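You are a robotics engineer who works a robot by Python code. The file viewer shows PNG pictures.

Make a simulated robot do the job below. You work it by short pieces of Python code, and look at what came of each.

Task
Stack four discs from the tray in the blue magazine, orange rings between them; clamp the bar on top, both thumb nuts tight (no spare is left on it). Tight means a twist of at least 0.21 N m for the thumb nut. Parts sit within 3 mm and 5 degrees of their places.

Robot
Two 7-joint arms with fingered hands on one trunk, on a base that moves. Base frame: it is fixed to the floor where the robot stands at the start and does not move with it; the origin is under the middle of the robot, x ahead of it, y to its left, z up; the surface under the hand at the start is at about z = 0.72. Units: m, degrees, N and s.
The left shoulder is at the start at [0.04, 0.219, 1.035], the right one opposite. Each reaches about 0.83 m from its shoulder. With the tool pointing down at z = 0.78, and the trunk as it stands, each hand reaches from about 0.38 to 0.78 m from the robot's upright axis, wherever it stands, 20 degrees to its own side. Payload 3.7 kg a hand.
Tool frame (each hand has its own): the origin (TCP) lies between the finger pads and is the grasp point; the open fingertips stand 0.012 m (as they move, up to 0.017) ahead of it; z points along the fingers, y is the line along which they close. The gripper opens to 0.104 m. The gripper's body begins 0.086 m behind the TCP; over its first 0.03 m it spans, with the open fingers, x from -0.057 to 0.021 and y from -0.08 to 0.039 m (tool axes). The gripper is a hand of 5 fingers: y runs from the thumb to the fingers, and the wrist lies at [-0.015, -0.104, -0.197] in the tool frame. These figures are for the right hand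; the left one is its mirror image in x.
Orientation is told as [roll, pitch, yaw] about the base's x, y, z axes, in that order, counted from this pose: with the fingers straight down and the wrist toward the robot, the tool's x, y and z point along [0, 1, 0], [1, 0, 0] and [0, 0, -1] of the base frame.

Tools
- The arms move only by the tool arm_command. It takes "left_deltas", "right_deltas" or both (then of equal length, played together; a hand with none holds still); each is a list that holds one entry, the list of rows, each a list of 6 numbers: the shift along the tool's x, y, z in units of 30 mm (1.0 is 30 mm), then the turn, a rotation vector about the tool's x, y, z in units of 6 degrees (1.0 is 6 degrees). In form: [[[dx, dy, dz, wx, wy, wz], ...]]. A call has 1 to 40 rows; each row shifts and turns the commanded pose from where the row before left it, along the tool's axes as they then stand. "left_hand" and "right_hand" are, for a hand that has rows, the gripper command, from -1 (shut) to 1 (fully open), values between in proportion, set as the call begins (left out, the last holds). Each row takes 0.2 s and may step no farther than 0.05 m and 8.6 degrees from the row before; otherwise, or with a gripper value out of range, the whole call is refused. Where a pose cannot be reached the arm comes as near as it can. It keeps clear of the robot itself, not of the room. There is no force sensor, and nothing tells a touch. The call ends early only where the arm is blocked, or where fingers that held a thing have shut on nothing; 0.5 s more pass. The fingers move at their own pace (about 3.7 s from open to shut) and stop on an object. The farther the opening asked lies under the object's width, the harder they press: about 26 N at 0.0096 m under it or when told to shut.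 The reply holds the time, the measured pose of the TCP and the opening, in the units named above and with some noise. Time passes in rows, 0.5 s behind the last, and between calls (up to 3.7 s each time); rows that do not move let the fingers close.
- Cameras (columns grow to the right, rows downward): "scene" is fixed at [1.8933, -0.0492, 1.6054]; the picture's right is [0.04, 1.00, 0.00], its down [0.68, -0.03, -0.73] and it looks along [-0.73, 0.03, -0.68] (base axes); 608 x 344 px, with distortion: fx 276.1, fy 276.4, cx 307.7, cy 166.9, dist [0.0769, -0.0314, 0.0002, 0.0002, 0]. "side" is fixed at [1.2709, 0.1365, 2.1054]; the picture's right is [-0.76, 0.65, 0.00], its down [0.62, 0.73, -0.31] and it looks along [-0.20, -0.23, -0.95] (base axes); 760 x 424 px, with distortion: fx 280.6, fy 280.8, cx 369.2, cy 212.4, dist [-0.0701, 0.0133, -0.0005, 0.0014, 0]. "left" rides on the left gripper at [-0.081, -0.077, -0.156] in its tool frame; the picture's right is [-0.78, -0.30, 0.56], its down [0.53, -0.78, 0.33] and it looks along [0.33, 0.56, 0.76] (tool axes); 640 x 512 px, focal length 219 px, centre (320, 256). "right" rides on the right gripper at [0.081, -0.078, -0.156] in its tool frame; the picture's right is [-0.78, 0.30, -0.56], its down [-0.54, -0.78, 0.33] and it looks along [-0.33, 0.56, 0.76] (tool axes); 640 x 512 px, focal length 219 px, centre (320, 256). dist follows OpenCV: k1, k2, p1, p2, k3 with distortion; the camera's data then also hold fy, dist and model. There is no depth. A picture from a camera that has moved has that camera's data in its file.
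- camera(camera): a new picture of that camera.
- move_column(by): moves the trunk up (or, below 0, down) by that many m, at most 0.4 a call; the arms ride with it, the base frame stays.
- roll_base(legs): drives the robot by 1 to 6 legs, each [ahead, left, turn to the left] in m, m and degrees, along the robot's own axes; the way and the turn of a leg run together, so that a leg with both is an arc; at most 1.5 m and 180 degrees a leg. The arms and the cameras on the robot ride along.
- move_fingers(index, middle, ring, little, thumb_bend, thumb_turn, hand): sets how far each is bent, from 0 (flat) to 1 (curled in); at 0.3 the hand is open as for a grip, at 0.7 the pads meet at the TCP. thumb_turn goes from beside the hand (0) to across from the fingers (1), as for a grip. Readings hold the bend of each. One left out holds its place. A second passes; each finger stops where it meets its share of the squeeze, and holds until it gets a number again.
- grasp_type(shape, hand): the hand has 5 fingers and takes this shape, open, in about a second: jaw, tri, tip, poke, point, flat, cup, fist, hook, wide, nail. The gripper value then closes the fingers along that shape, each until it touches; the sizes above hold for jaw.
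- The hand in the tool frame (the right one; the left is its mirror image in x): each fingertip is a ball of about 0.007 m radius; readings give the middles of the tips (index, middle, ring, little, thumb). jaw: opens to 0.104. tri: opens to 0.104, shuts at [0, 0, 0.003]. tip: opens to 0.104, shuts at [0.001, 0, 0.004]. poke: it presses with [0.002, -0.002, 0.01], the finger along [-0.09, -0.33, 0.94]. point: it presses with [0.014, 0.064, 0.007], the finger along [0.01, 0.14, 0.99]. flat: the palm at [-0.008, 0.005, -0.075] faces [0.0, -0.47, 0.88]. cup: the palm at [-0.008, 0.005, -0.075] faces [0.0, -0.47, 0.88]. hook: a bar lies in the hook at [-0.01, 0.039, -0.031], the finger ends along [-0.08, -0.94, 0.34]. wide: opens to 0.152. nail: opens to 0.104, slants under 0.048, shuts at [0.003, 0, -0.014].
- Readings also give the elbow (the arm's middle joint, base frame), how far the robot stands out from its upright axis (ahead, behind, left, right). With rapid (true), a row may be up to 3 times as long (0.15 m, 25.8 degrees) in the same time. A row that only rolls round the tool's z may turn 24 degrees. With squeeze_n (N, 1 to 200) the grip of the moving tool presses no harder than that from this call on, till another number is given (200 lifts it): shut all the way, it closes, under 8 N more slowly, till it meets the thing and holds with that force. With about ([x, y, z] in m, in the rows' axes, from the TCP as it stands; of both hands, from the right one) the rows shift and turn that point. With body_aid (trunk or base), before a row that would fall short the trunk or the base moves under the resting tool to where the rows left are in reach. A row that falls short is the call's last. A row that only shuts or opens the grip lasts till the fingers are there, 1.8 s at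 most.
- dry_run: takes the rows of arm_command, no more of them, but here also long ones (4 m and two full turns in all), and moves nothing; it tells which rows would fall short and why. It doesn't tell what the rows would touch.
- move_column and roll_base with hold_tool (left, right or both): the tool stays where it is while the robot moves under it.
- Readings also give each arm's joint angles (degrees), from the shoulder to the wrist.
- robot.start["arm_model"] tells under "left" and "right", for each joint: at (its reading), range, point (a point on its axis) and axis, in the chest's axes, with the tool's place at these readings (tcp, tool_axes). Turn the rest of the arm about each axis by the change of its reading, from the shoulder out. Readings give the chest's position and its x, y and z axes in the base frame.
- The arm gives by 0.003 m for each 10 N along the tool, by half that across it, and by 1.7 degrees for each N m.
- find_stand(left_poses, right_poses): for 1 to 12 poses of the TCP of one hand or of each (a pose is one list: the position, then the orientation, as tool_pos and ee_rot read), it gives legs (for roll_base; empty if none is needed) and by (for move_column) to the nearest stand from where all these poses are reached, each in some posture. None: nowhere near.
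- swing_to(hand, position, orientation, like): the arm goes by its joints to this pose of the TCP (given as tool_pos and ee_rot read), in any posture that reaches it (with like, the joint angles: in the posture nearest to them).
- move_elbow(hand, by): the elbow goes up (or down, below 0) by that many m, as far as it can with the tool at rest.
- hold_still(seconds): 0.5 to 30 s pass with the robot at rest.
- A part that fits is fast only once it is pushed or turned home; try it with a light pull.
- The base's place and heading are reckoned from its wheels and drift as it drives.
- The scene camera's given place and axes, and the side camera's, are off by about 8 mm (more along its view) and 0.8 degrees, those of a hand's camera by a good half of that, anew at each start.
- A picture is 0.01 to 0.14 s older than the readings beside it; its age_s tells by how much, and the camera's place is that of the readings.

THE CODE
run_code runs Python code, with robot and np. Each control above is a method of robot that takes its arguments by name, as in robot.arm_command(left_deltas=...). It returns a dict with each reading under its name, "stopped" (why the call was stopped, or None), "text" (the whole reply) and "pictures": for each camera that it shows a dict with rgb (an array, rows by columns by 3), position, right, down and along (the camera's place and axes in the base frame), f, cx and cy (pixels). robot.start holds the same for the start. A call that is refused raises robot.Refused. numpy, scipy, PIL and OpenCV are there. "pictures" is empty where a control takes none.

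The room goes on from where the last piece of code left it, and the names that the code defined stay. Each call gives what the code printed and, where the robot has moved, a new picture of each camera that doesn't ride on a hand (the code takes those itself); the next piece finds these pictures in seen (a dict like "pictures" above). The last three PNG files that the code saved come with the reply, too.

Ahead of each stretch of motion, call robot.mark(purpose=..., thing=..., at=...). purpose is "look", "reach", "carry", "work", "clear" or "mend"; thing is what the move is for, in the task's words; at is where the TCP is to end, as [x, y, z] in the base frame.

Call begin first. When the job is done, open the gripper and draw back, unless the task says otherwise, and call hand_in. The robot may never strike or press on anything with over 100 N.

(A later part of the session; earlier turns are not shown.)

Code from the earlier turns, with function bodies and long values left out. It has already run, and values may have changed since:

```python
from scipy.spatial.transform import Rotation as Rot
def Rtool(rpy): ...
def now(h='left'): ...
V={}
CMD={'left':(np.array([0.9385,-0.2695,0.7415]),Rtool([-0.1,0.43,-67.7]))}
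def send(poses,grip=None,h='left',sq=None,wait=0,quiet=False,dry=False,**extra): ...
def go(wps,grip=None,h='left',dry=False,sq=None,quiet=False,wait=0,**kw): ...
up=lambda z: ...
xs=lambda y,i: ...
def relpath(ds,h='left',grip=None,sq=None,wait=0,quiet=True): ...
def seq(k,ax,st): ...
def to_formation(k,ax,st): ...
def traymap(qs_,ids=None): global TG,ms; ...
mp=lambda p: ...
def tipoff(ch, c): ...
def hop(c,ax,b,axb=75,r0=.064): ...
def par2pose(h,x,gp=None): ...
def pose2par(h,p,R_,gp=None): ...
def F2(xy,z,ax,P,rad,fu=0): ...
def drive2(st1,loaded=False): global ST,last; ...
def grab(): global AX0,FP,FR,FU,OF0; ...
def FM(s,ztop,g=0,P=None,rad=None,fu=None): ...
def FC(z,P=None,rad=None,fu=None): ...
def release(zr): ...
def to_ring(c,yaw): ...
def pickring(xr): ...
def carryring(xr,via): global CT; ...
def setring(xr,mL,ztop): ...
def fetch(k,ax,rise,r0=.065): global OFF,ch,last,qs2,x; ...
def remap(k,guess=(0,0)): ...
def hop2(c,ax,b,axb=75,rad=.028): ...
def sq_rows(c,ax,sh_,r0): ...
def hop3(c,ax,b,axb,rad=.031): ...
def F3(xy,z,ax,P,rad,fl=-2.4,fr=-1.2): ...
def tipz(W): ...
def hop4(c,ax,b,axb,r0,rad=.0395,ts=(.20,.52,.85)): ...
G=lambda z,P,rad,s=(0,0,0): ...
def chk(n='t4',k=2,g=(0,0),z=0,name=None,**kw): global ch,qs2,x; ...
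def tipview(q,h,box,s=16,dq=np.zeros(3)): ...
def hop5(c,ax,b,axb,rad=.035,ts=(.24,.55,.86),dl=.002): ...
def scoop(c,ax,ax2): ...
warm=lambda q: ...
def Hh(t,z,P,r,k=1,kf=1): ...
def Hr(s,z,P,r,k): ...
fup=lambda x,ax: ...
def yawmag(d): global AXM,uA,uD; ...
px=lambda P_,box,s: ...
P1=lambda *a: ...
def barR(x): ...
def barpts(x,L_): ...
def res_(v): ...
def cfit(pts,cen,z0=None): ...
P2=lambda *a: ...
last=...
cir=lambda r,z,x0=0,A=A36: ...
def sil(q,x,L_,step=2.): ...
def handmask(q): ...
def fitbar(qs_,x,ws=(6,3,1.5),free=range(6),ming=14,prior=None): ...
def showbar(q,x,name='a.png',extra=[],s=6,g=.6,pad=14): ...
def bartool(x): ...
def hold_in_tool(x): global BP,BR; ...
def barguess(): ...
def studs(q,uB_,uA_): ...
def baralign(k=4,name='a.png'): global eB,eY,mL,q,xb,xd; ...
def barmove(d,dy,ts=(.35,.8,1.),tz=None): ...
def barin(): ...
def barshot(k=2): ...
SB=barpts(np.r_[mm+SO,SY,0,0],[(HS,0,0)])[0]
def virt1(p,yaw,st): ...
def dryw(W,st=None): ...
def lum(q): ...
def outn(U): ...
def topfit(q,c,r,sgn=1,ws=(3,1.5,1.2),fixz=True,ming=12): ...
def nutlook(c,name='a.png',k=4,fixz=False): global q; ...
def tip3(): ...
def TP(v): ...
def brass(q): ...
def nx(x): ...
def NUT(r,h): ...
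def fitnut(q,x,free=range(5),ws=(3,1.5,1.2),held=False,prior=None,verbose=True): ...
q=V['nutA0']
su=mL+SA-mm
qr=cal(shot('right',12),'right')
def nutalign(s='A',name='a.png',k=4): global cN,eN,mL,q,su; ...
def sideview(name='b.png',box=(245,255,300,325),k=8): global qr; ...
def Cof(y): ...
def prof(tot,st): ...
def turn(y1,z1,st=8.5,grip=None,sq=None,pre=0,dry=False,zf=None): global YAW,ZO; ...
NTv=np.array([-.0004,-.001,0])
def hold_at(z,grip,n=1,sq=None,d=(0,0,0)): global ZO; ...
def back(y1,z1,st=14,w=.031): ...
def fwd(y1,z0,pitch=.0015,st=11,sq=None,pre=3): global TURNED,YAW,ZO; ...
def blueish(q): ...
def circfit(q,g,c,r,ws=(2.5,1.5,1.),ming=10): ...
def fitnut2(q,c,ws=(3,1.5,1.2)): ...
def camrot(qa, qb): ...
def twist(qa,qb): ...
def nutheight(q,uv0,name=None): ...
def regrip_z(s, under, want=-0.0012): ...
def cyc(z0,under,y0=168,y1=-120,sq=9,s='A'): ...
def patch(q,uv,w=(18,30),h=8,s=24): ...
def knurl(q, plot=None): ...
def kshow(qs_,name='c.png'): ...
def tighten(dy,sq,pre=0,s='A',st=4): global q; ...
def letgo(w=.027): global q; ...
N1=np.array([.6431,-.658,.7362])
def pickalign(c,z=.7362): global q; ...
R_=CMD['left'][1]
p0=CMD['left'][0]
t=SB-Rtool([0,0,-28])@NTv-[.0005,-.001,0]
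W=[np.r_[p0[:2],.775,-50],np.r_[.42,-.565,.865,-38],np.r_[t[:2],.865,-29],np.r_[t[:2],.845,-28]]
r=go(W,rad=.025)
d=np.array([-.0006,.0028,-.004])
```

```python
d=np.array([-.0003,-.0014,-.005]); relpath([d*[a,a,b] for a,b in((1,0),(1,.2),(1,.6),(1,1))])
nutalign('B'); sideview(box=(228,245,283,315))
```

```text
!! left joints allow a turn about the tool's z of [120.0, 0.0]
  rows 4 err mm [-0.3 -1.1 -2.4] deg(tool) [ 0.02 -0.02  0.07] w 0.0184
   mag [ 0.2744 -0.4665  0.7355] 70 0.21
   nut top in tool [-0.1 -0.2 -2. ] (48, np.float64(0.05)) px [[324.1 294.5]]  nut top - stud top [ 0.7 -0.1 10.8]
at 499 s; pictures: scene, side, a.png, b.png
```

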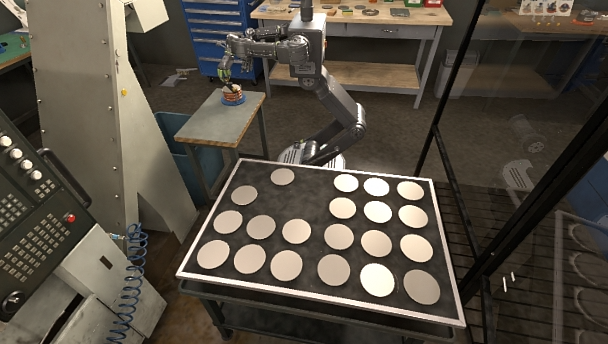

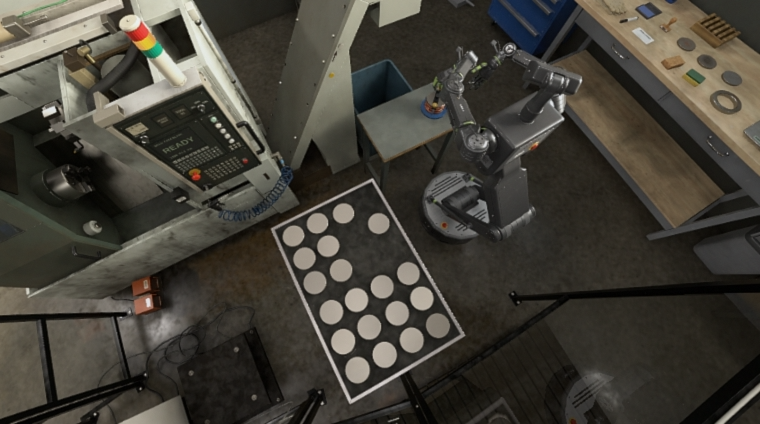

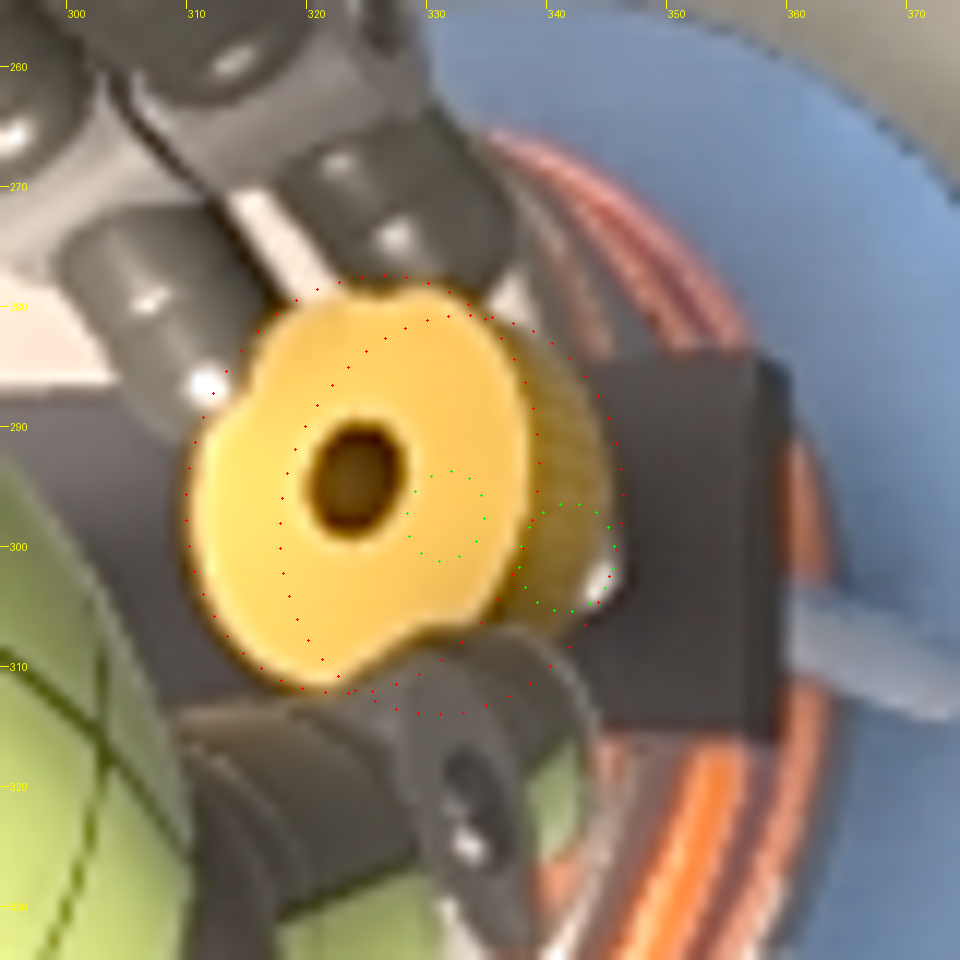

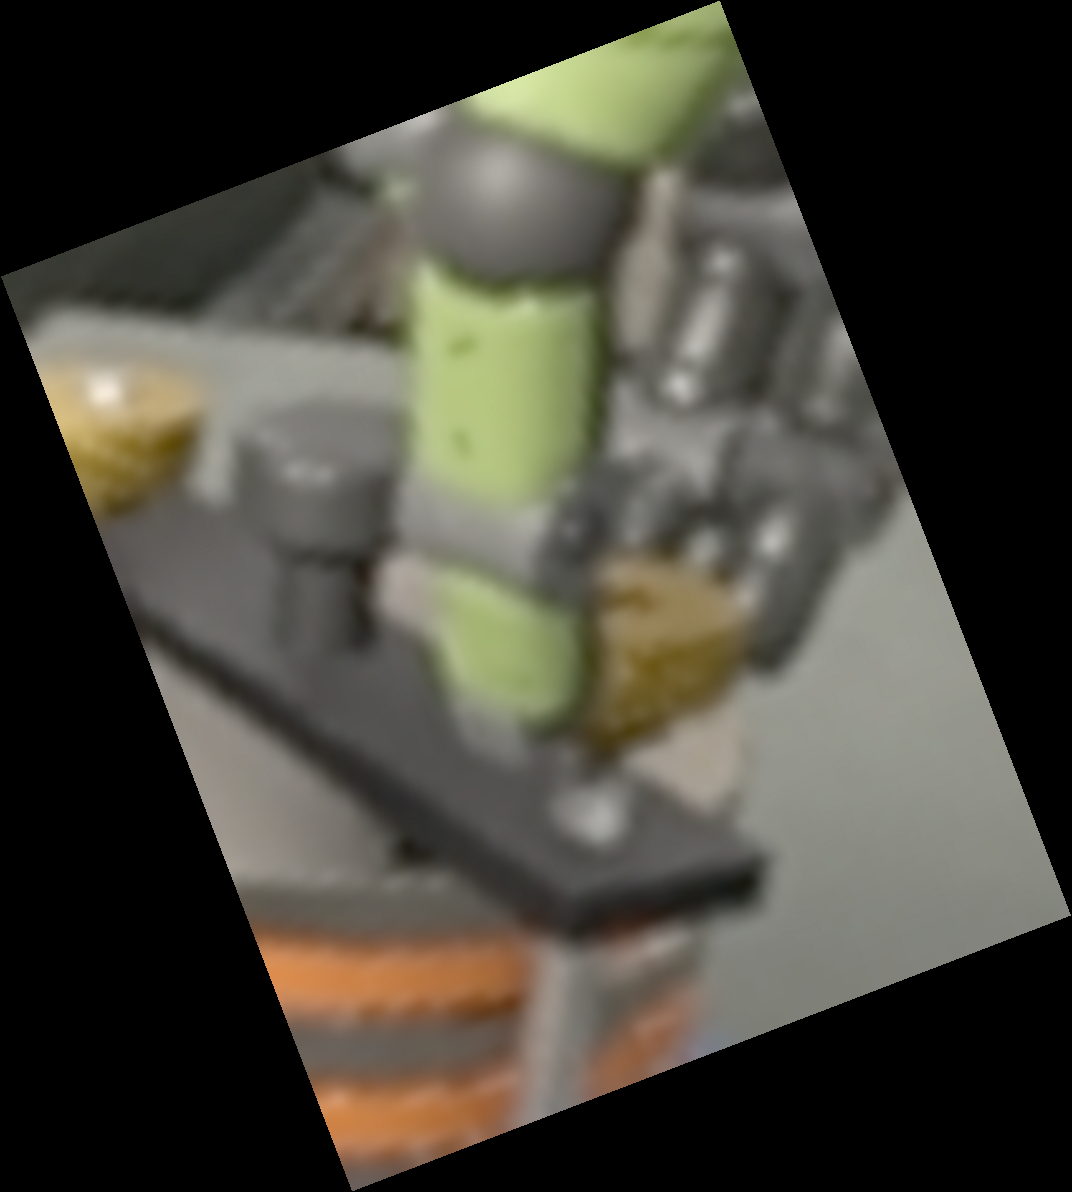

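```python
d=np.array([-.0003,0,-.0093]); relpath([d*.3,d*.6,d*.85,d])
nutalign('B'); sideview(box=(228,245,283,315))
```

```text
!! left joints allow a turn about the tool's z of [120.0, 0.0]
  rows 4 err mm [ 0.1 -1.2  0.8] deg(tool) [-0.11  0.09  0.07] w 0.0185
   mag [ 0.2749 -0.4665  0.7363] 69 0.19
   nut top in tool [-0.3 -0.3 -2. ] (48, np.float64(0.05)) px [[324.4 294.5]]  nut top - stud top [ 0.1 -0.5  3.9]
at 500 s; pictures: scene, side, a.png, b.png
```

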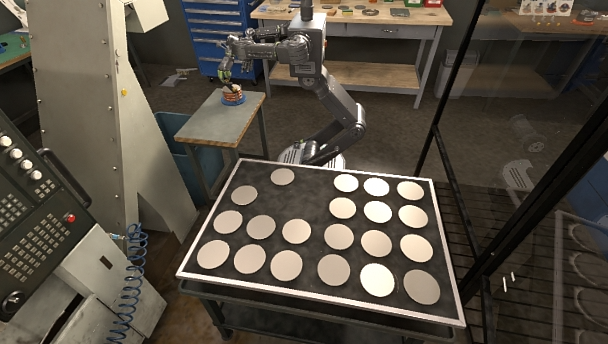

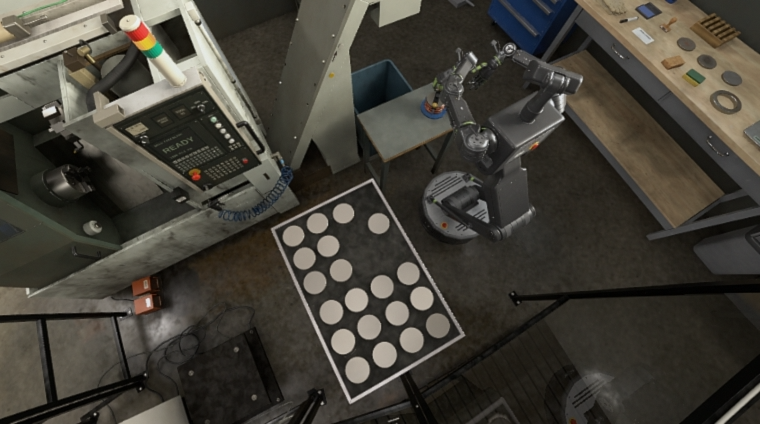

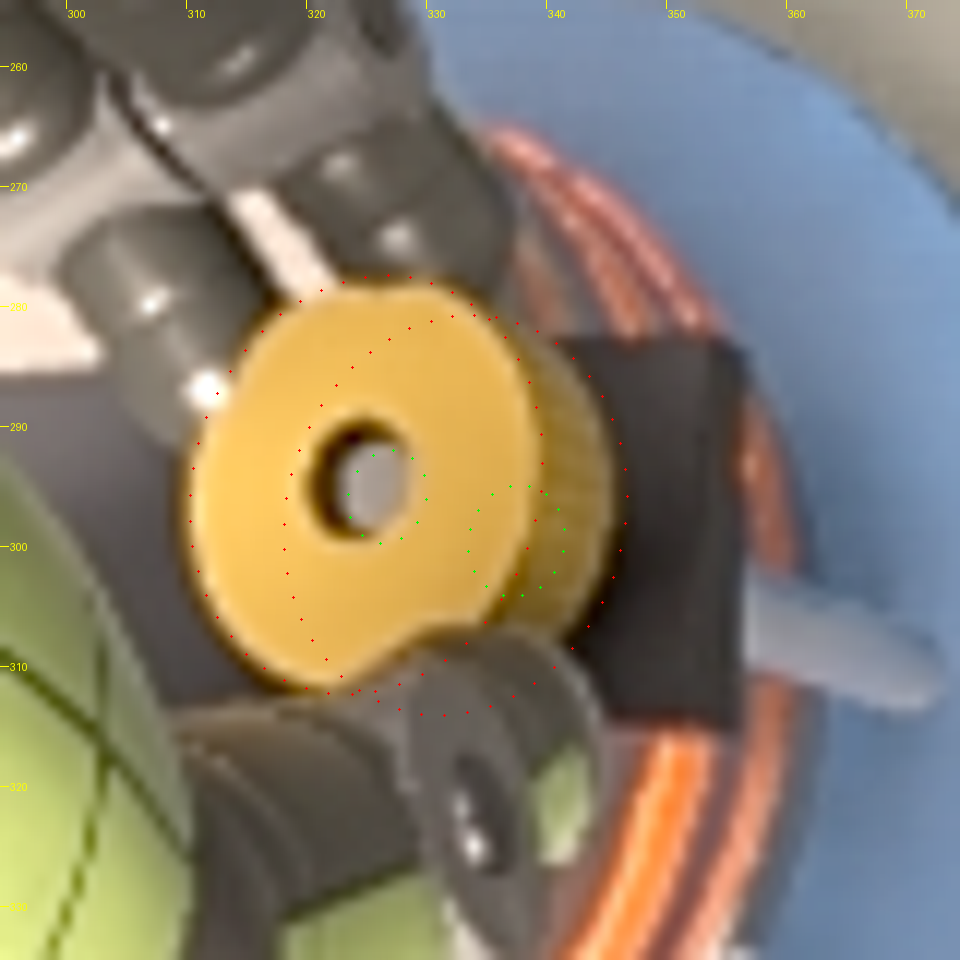

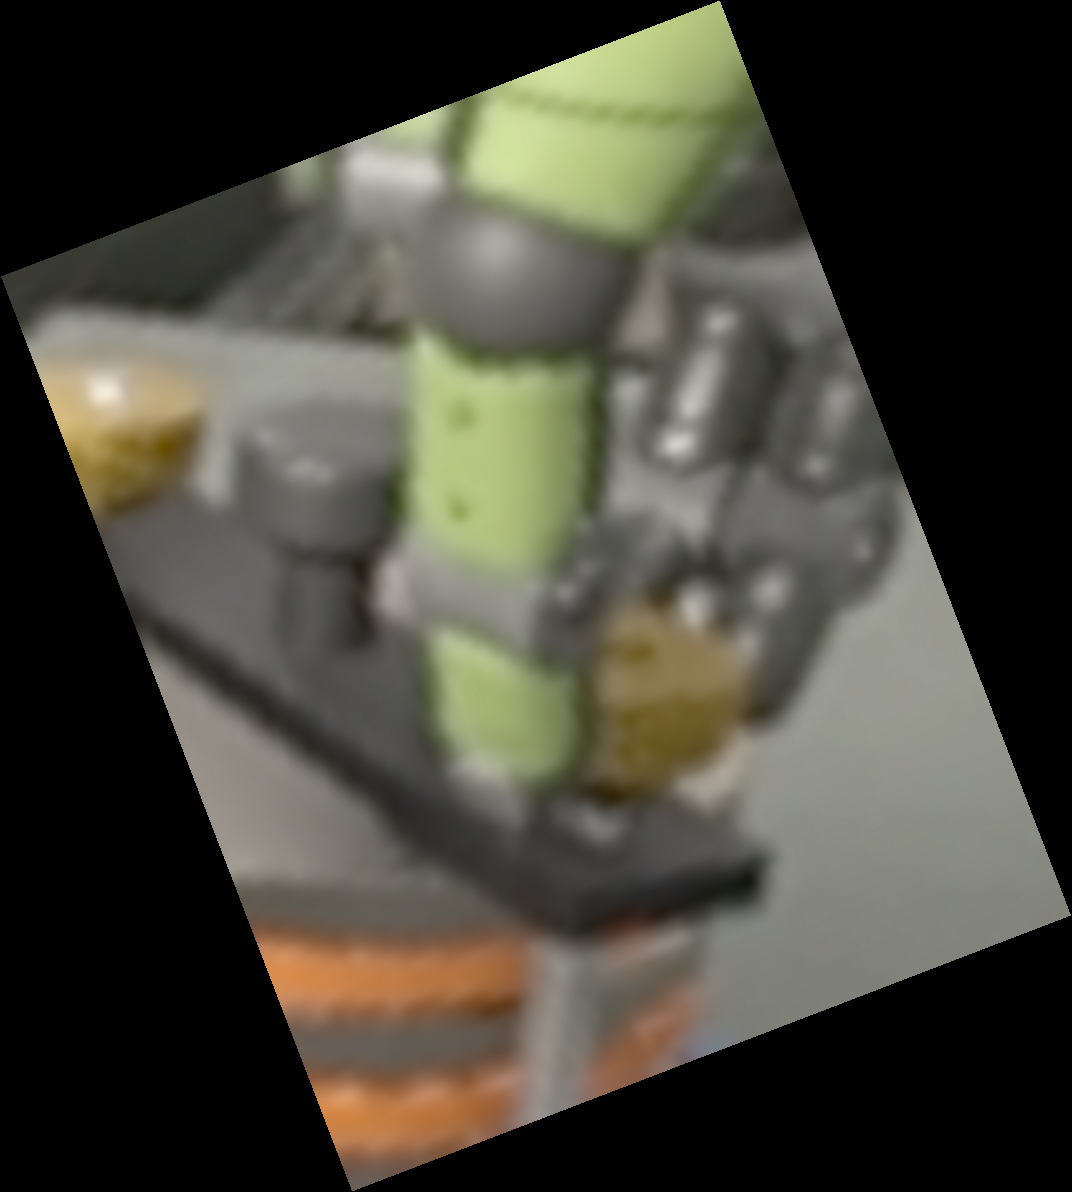

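```python
YAW=-28.; ZO=0.; TURNED=0
C0=CMD['left'][0]+CMD['left'][1]@NTv; print(C0); CT={-28:C0.copy(),-140:C0+[.001,.001,.0003]}
robot.mark(purpose="work",thing="thumb nut",at=(SB-up(.005)).tolist())
turn(-152,.0003,st=10,zf=lambda t:min(1,3*t)); TURNED=124
nutalign('B'); sideview(box=(228,245,283,315)); regrip_z('B',-.003); V['B_124']=q
```

```text
[ 0.2255 -0.4986  0.8267]
  !! left joints allow a turn about the tool's z of [0.0, -130.0]
  rows 14 err mm [2.5 0.  0.6] deg(tool) [-0.3   0.17  0.1 ] w 0.0192
   t 503.0 q [85.4, 16.4, -100.8, 80.8, -102.1, 40.8, -164.9]
   mag [ 0.2774 -0.4655  0.7372] 60 0.18
   nut top in tool [ 1.1 -0.7 -2. ] (43, np.float64(0.07)) px [[323.3 295.7]]  nut top - stud top [ 0.8 -0.3  3.3]
   nut top in tool (by magazine) [ 0.4 -0.2 -1.7]
at 503 s; pictures: scene, side, a.png, b.png
```

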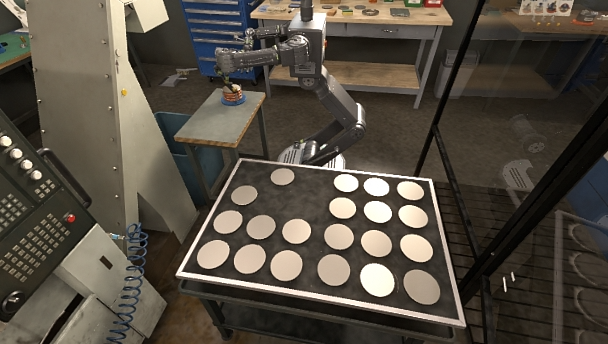

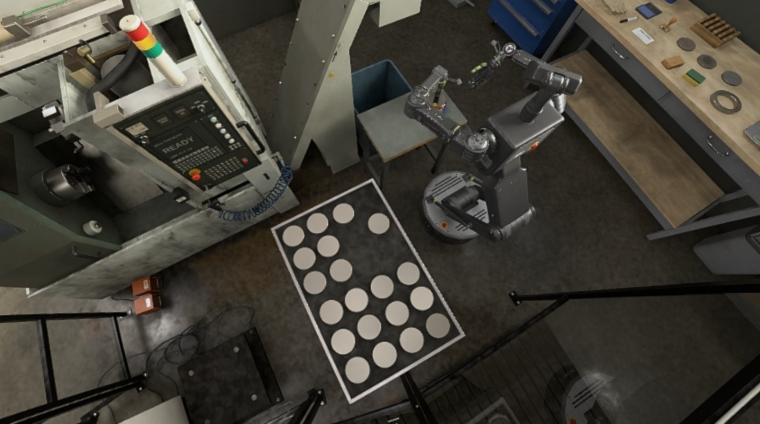

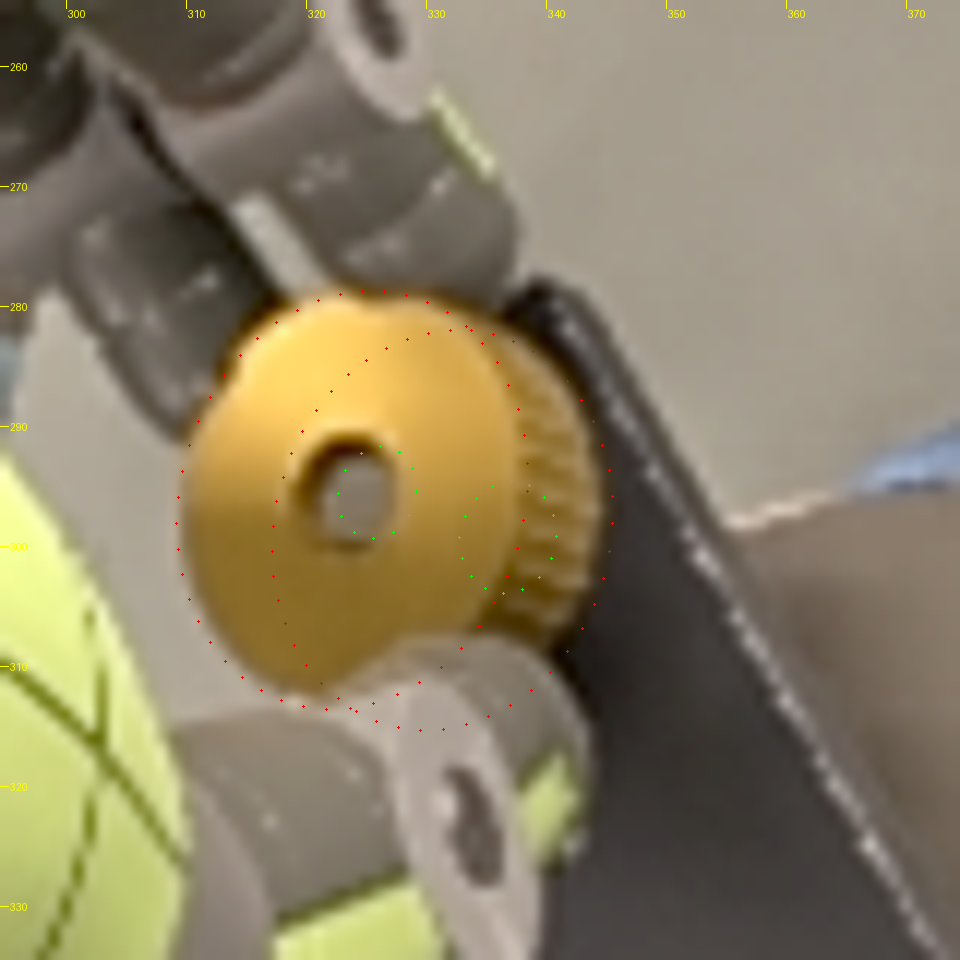

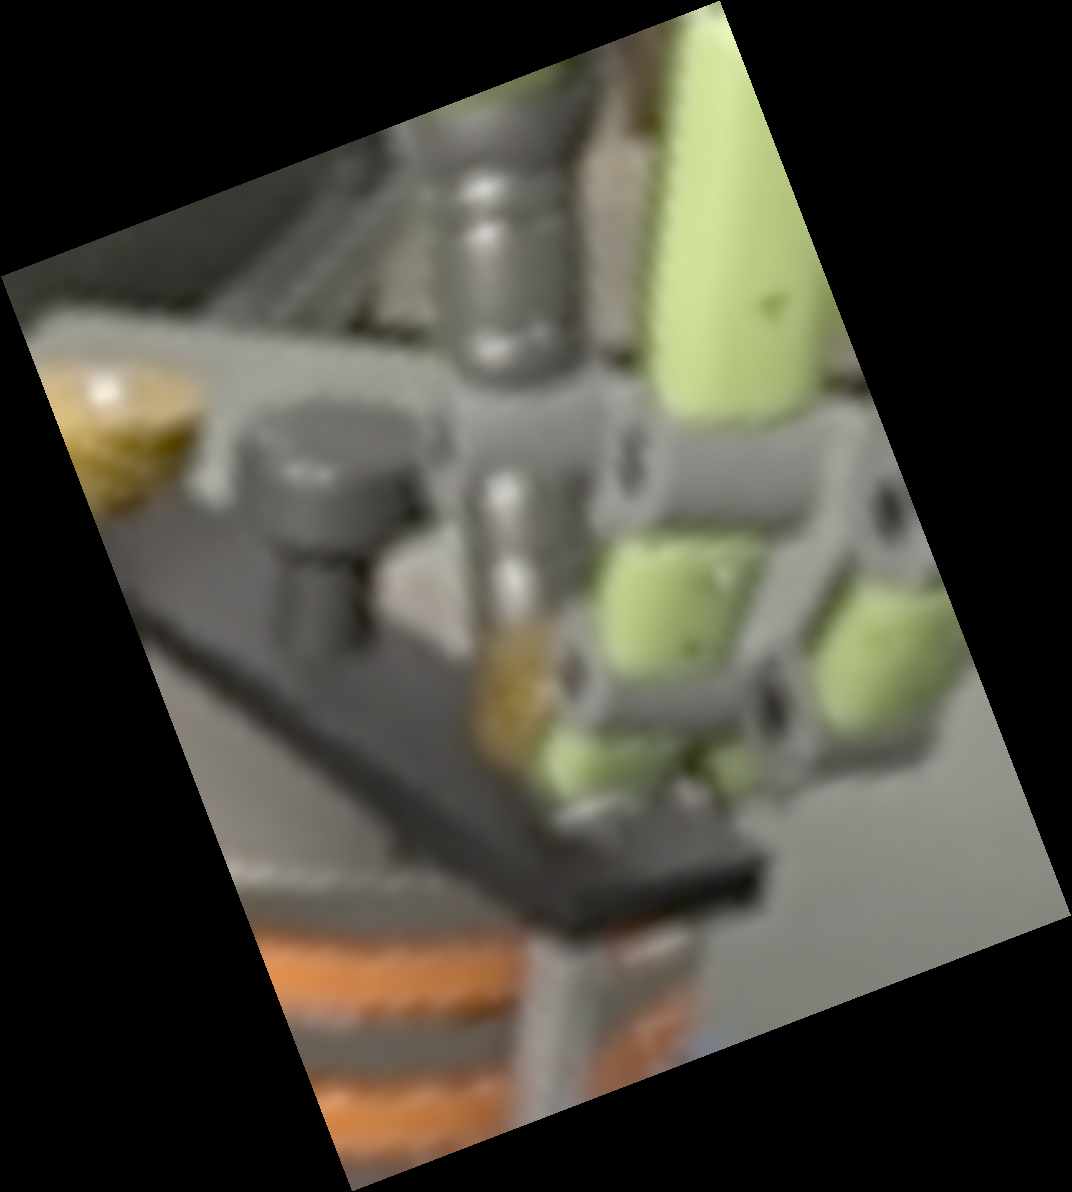

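```python
import io, contextlib
def under(): return -.0033+TURNED/360*.00125
def cycB(z0,sq=10,y0=-28,y1=-153,want=-.0018):
    with contextlib.redirect_stdout(io.StringIO()) as f_:
        try:
            back(y0,z0,st=15,w=.032); nutalign('B',name='c.png',k=2); p_,R_=now('left'); v0=R_.T@(su-up(under())-p_); w0=last['left_gripper_width']
            z=z0+np.clip(want-v0[2],-.003,.003)*.7
            fwd(y1,z,pitch=.00125,sq=sq); nutalign('B'); p_,R_=now('left'); v1=R_.T@(su-up(under())-p_); V['B_%d'%TURNED]=q
        except Exception as e:
            sys.__stdout__.write(f_.getvalue()); raise
    print('t',last['time'],'turned',TURNED,'z %.4f'%z,'open',(v0*1e3).round(1),w0,'end',(v1*1e3).round(1),last['left_gripper_width'],'twist %.2f'%np.degrees(Rot.from_matrix(CMD['left'][1].T@R_).as_rotvec())[2]); return z-.00043
import sys
z=.002
for i in range(4): z=cycB(z)
sideview(box=(228,245,283,315))
```

```text
t 511.0 turned 249 z 0.0020 open [-1.5 -1.1 -1.8] 0.0324 end [-0.4 -0.4 -1.1] 0.0195 twist 0.20
t 519.0 turned 374 z 0.0008 open [-1.9  0.6 -0.6] 0.032 end [-0.9 -0.5 -1.9] 0.0223 twist -0.11
t 526.9 turned 499 z -0.0006 open [-1.7  0.6 -0.4] 0.0311 end [-0.1  0.2 -1.5] 0.0218 twist 0.05
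t 534.8 turned 624 z -0.0012 open [-1.   1.  -1.6] 0.0313 end [ 1.   0.2 -2.7] 0.0212 twist 0.07
at 535 s; pictures: scene, side, c.png, a.png, b.png
```

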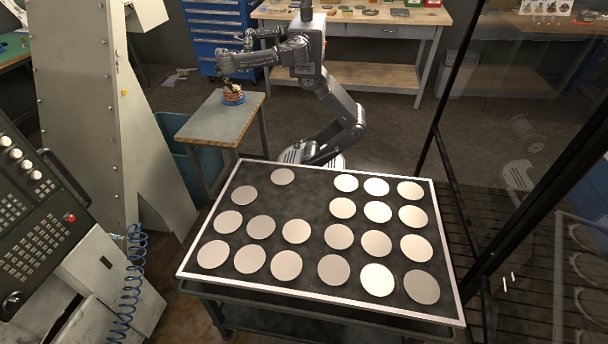

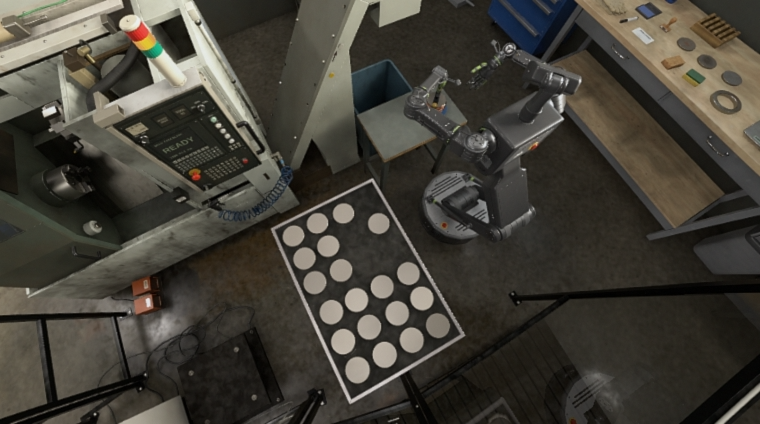

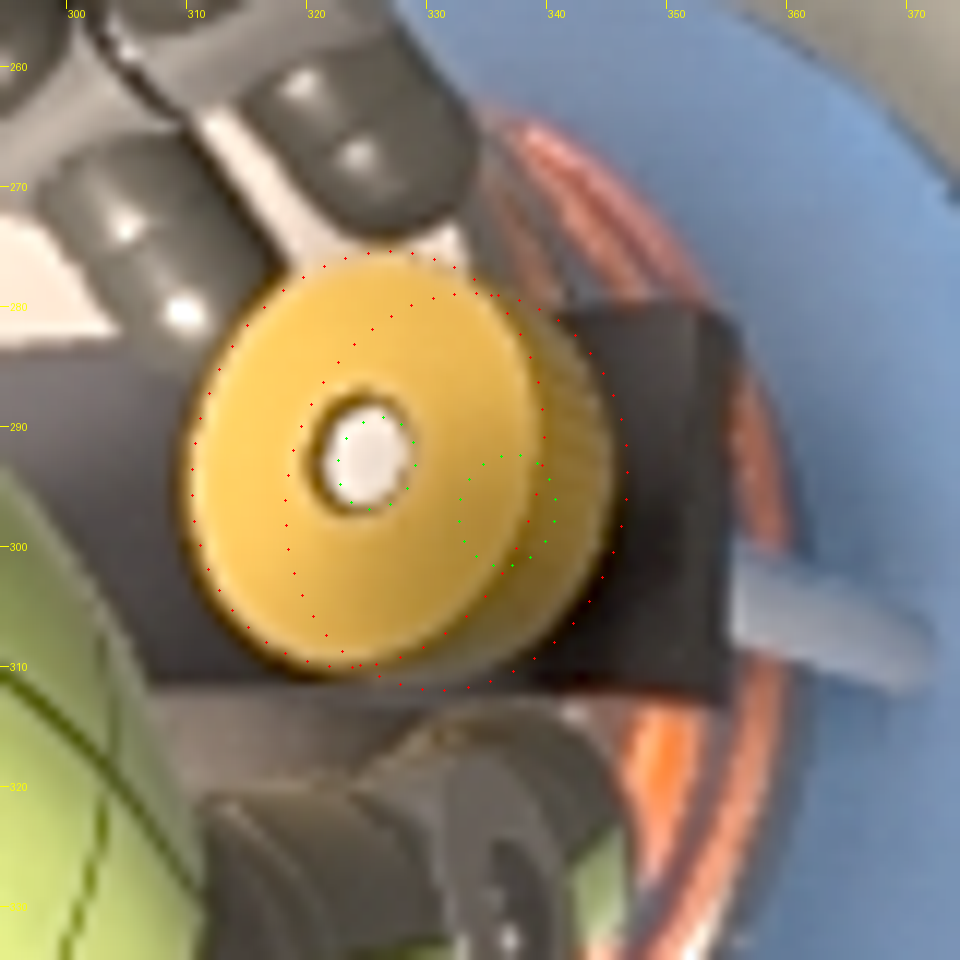

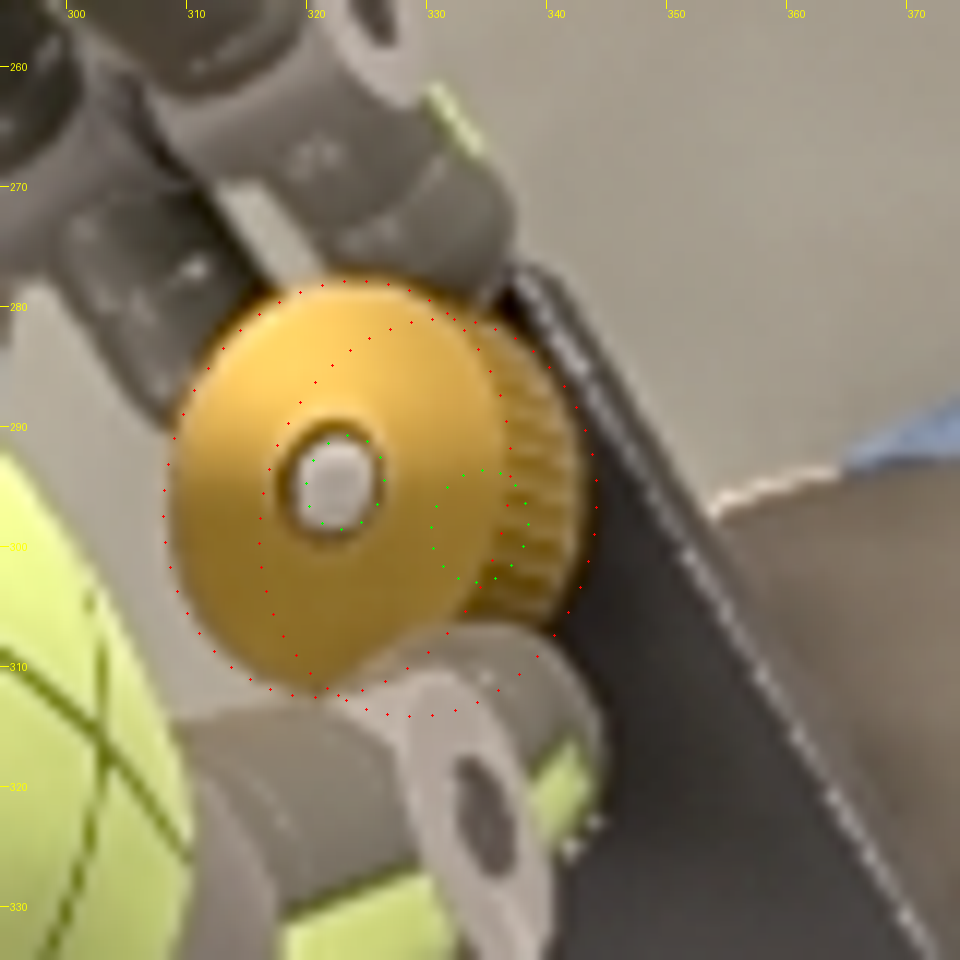

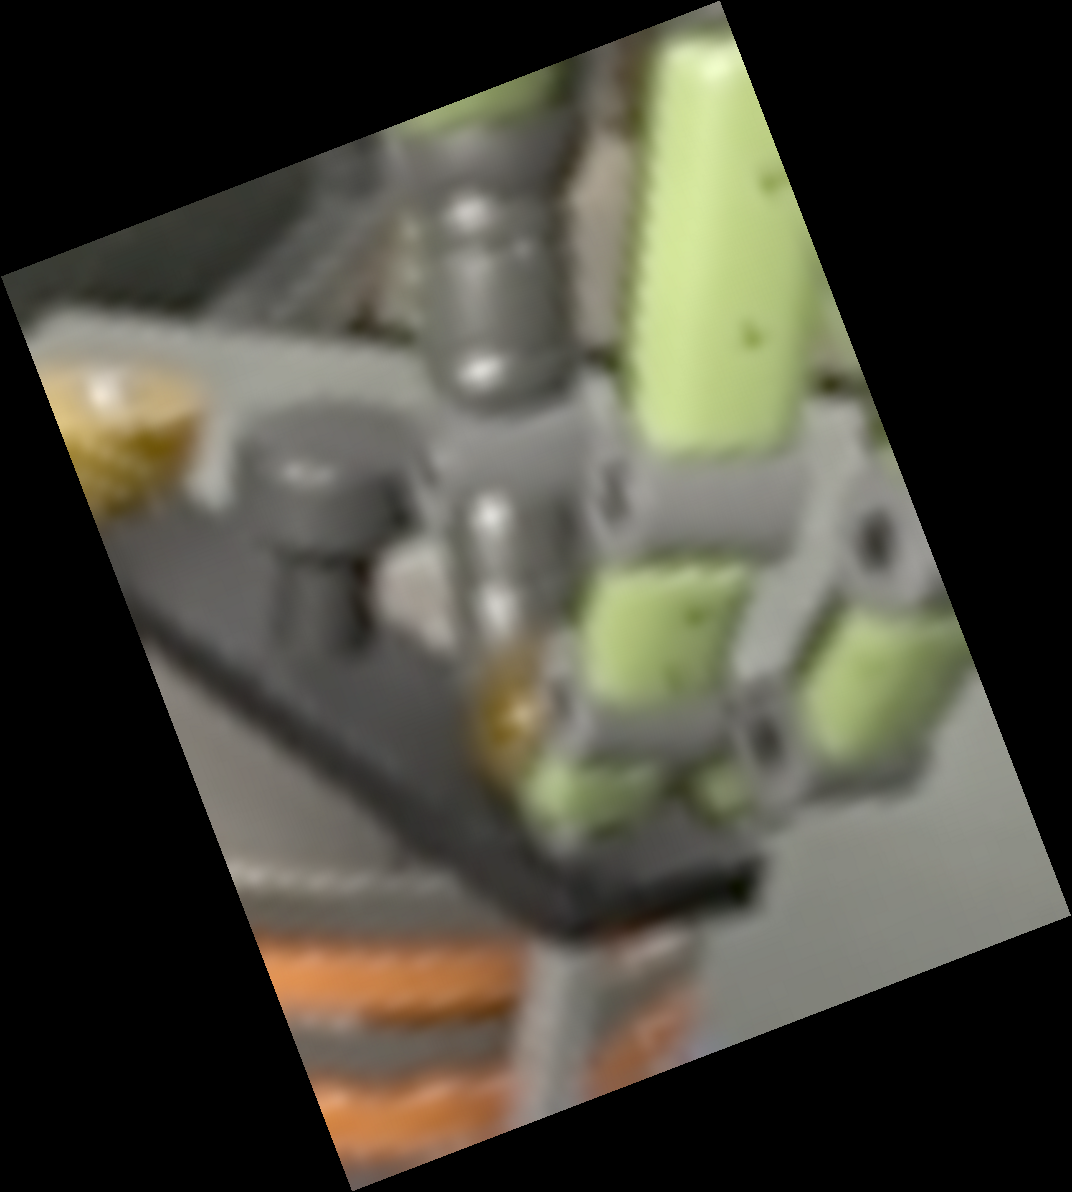

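```python
CT[-28]+=[.0008,-.0014,0]
def under(): return -.0027+TURNED/360*.00125
for i in range(4): z=cycB(z,want=-.0012)
sideview(box=(228,245,283,315))
```

```text
t 542.8 turned 749 z -0.0016 open [-2.4 -1.9 -1.2] 0.032 end [-1.1 -1.4 -0.6] 0.0195 twist 0.14
t 550.9 turned 874 z -0.0025 open [-0.5 -0.6 -0.5] 0.0311 end [ 1.1 -0.2 -0.7] 0.0209 twist -0.18
t 559.4 turned 999 z -0.0026 open [ 0.8 -1.3 -1.7] 0.0327 end [ 0.9 -0.2 -0.6] 0.0221 twist -0.15
t 566.7 turned 1124 z -0.0044 open [ 0.3 -1.4  0.8] 0.0334 end [ 0.5 -1.1 -0.7] 0.0221 twist 0.08
at 567 s; pictures: scene, side, c.png, a.png, b.png
```

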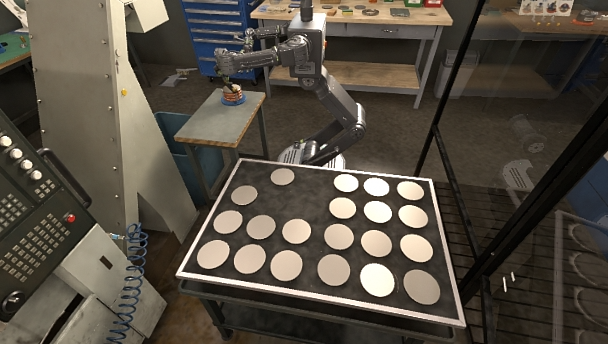

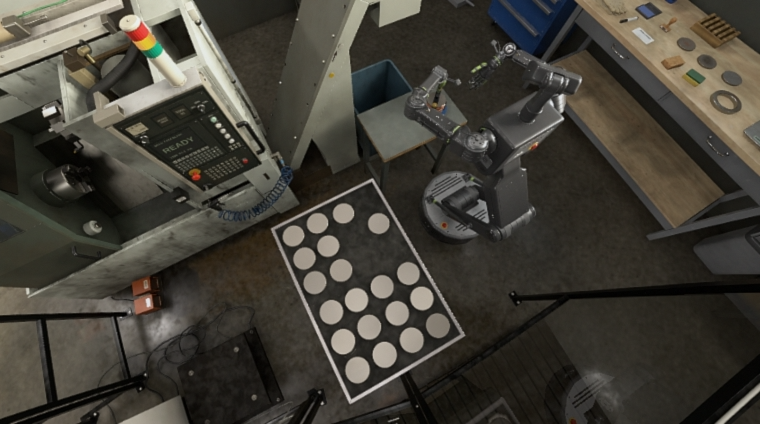

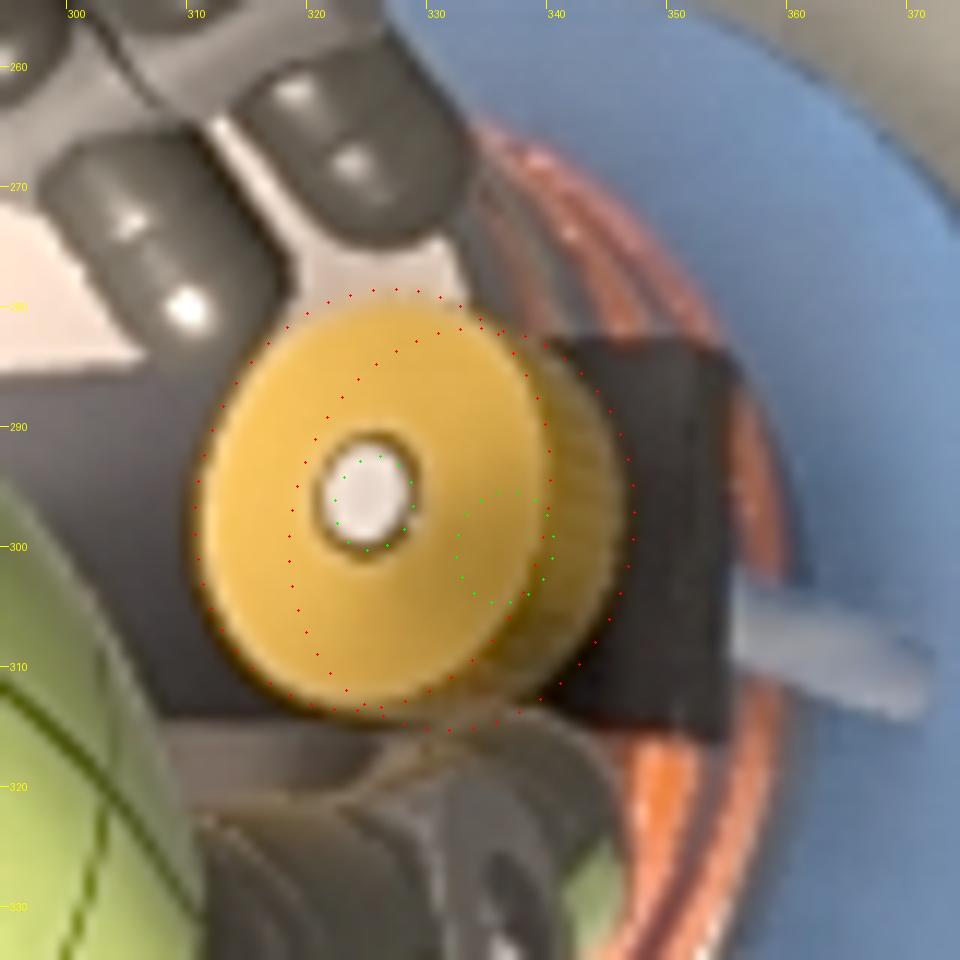

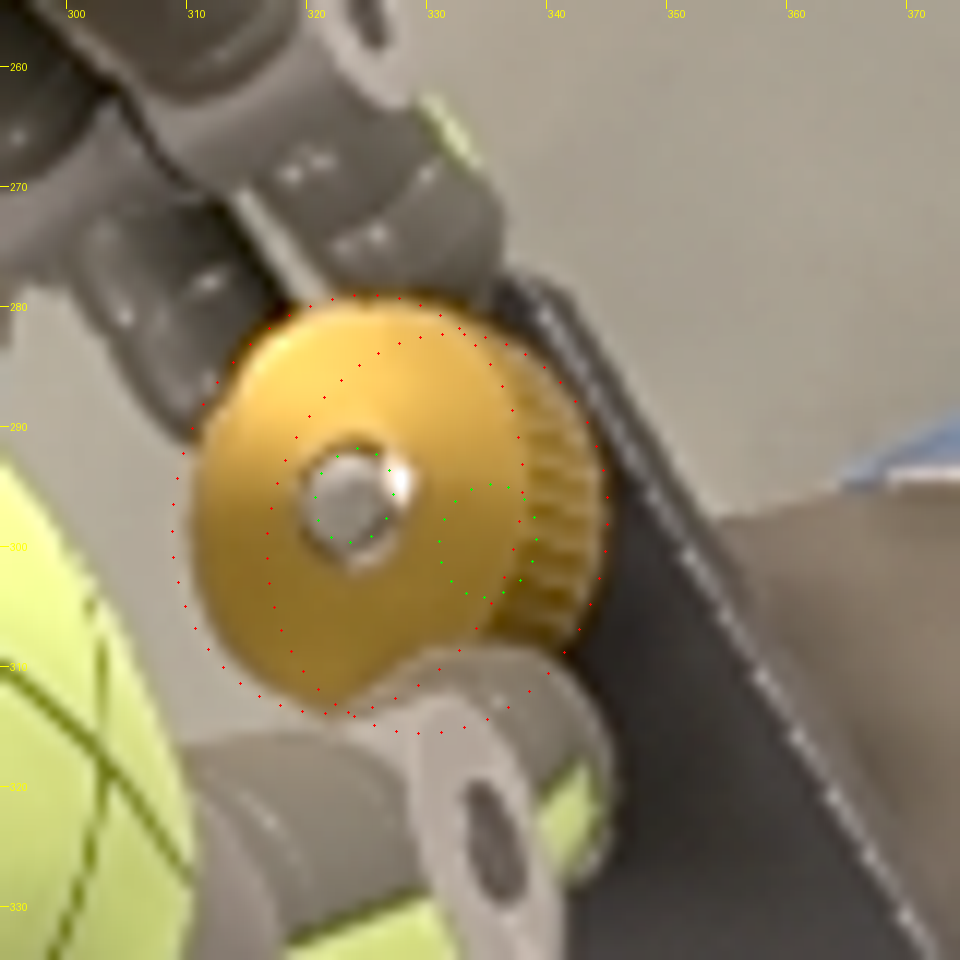

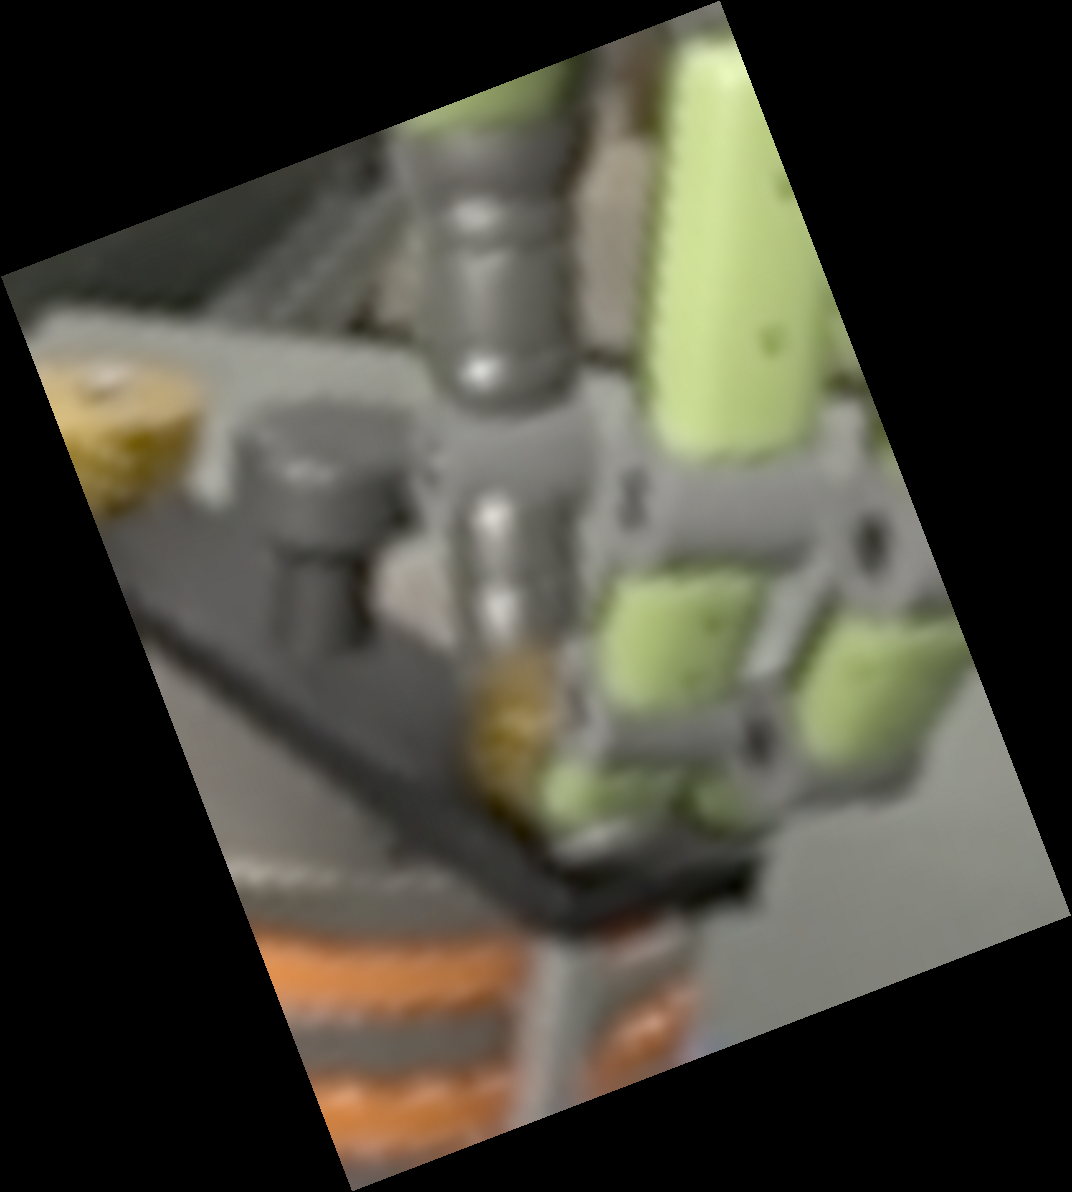

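```python
for i in range(3): z=cycB(z,want=-.0012)
sideview(box=(228,245,283,315))
kshow([V['B_%d'%k] for k in range(749,1500,125)])
```

```text
t 574.6 turned 1249 z -0.0055 open [-0.5 -0.8 -0.3] 0.0314 end [ 0.4 -1.  -0.6] 0.0183 twist -0.21
t 582.5 turned 1374 z -0.0065 open [ 1.3 -1.1 -0.4] 0.0311 end [ 0.5 -1.  -1.1] 0.02 twist -0.53
t 590.5 turned 1499 z -0.0072 open [ 0.3 -1.1 -0.8] 0.0323 end [ 1.6 -1.4 -1.1] 0.0214 twist -0.29
   ridges 32.5 amp 3.6 ridge at 1.0 deg (period 11.2)
   ridges 32.5 amp 2.8 ridge at 4.6 deg (period 11.2)
   ridges 33.5 amp 3.7 ridge at 4.2 deg (period 11.2)
   ridges 33.0 amp 3.9 ridge at -1.4 deg (period 11.2)
   ridges 33.5 amp 2.3 ridge at -4.4 deg (period 11.2)
   ridges 32.0 amp 3.2 ridge at 4.3 deg (period 11.2)
   ridges 32.5 amp 3.6 ridge at 5.4 deg (period 11.2)
at 591 s; pictures: scene, side, a.png, b.png, c.png
```

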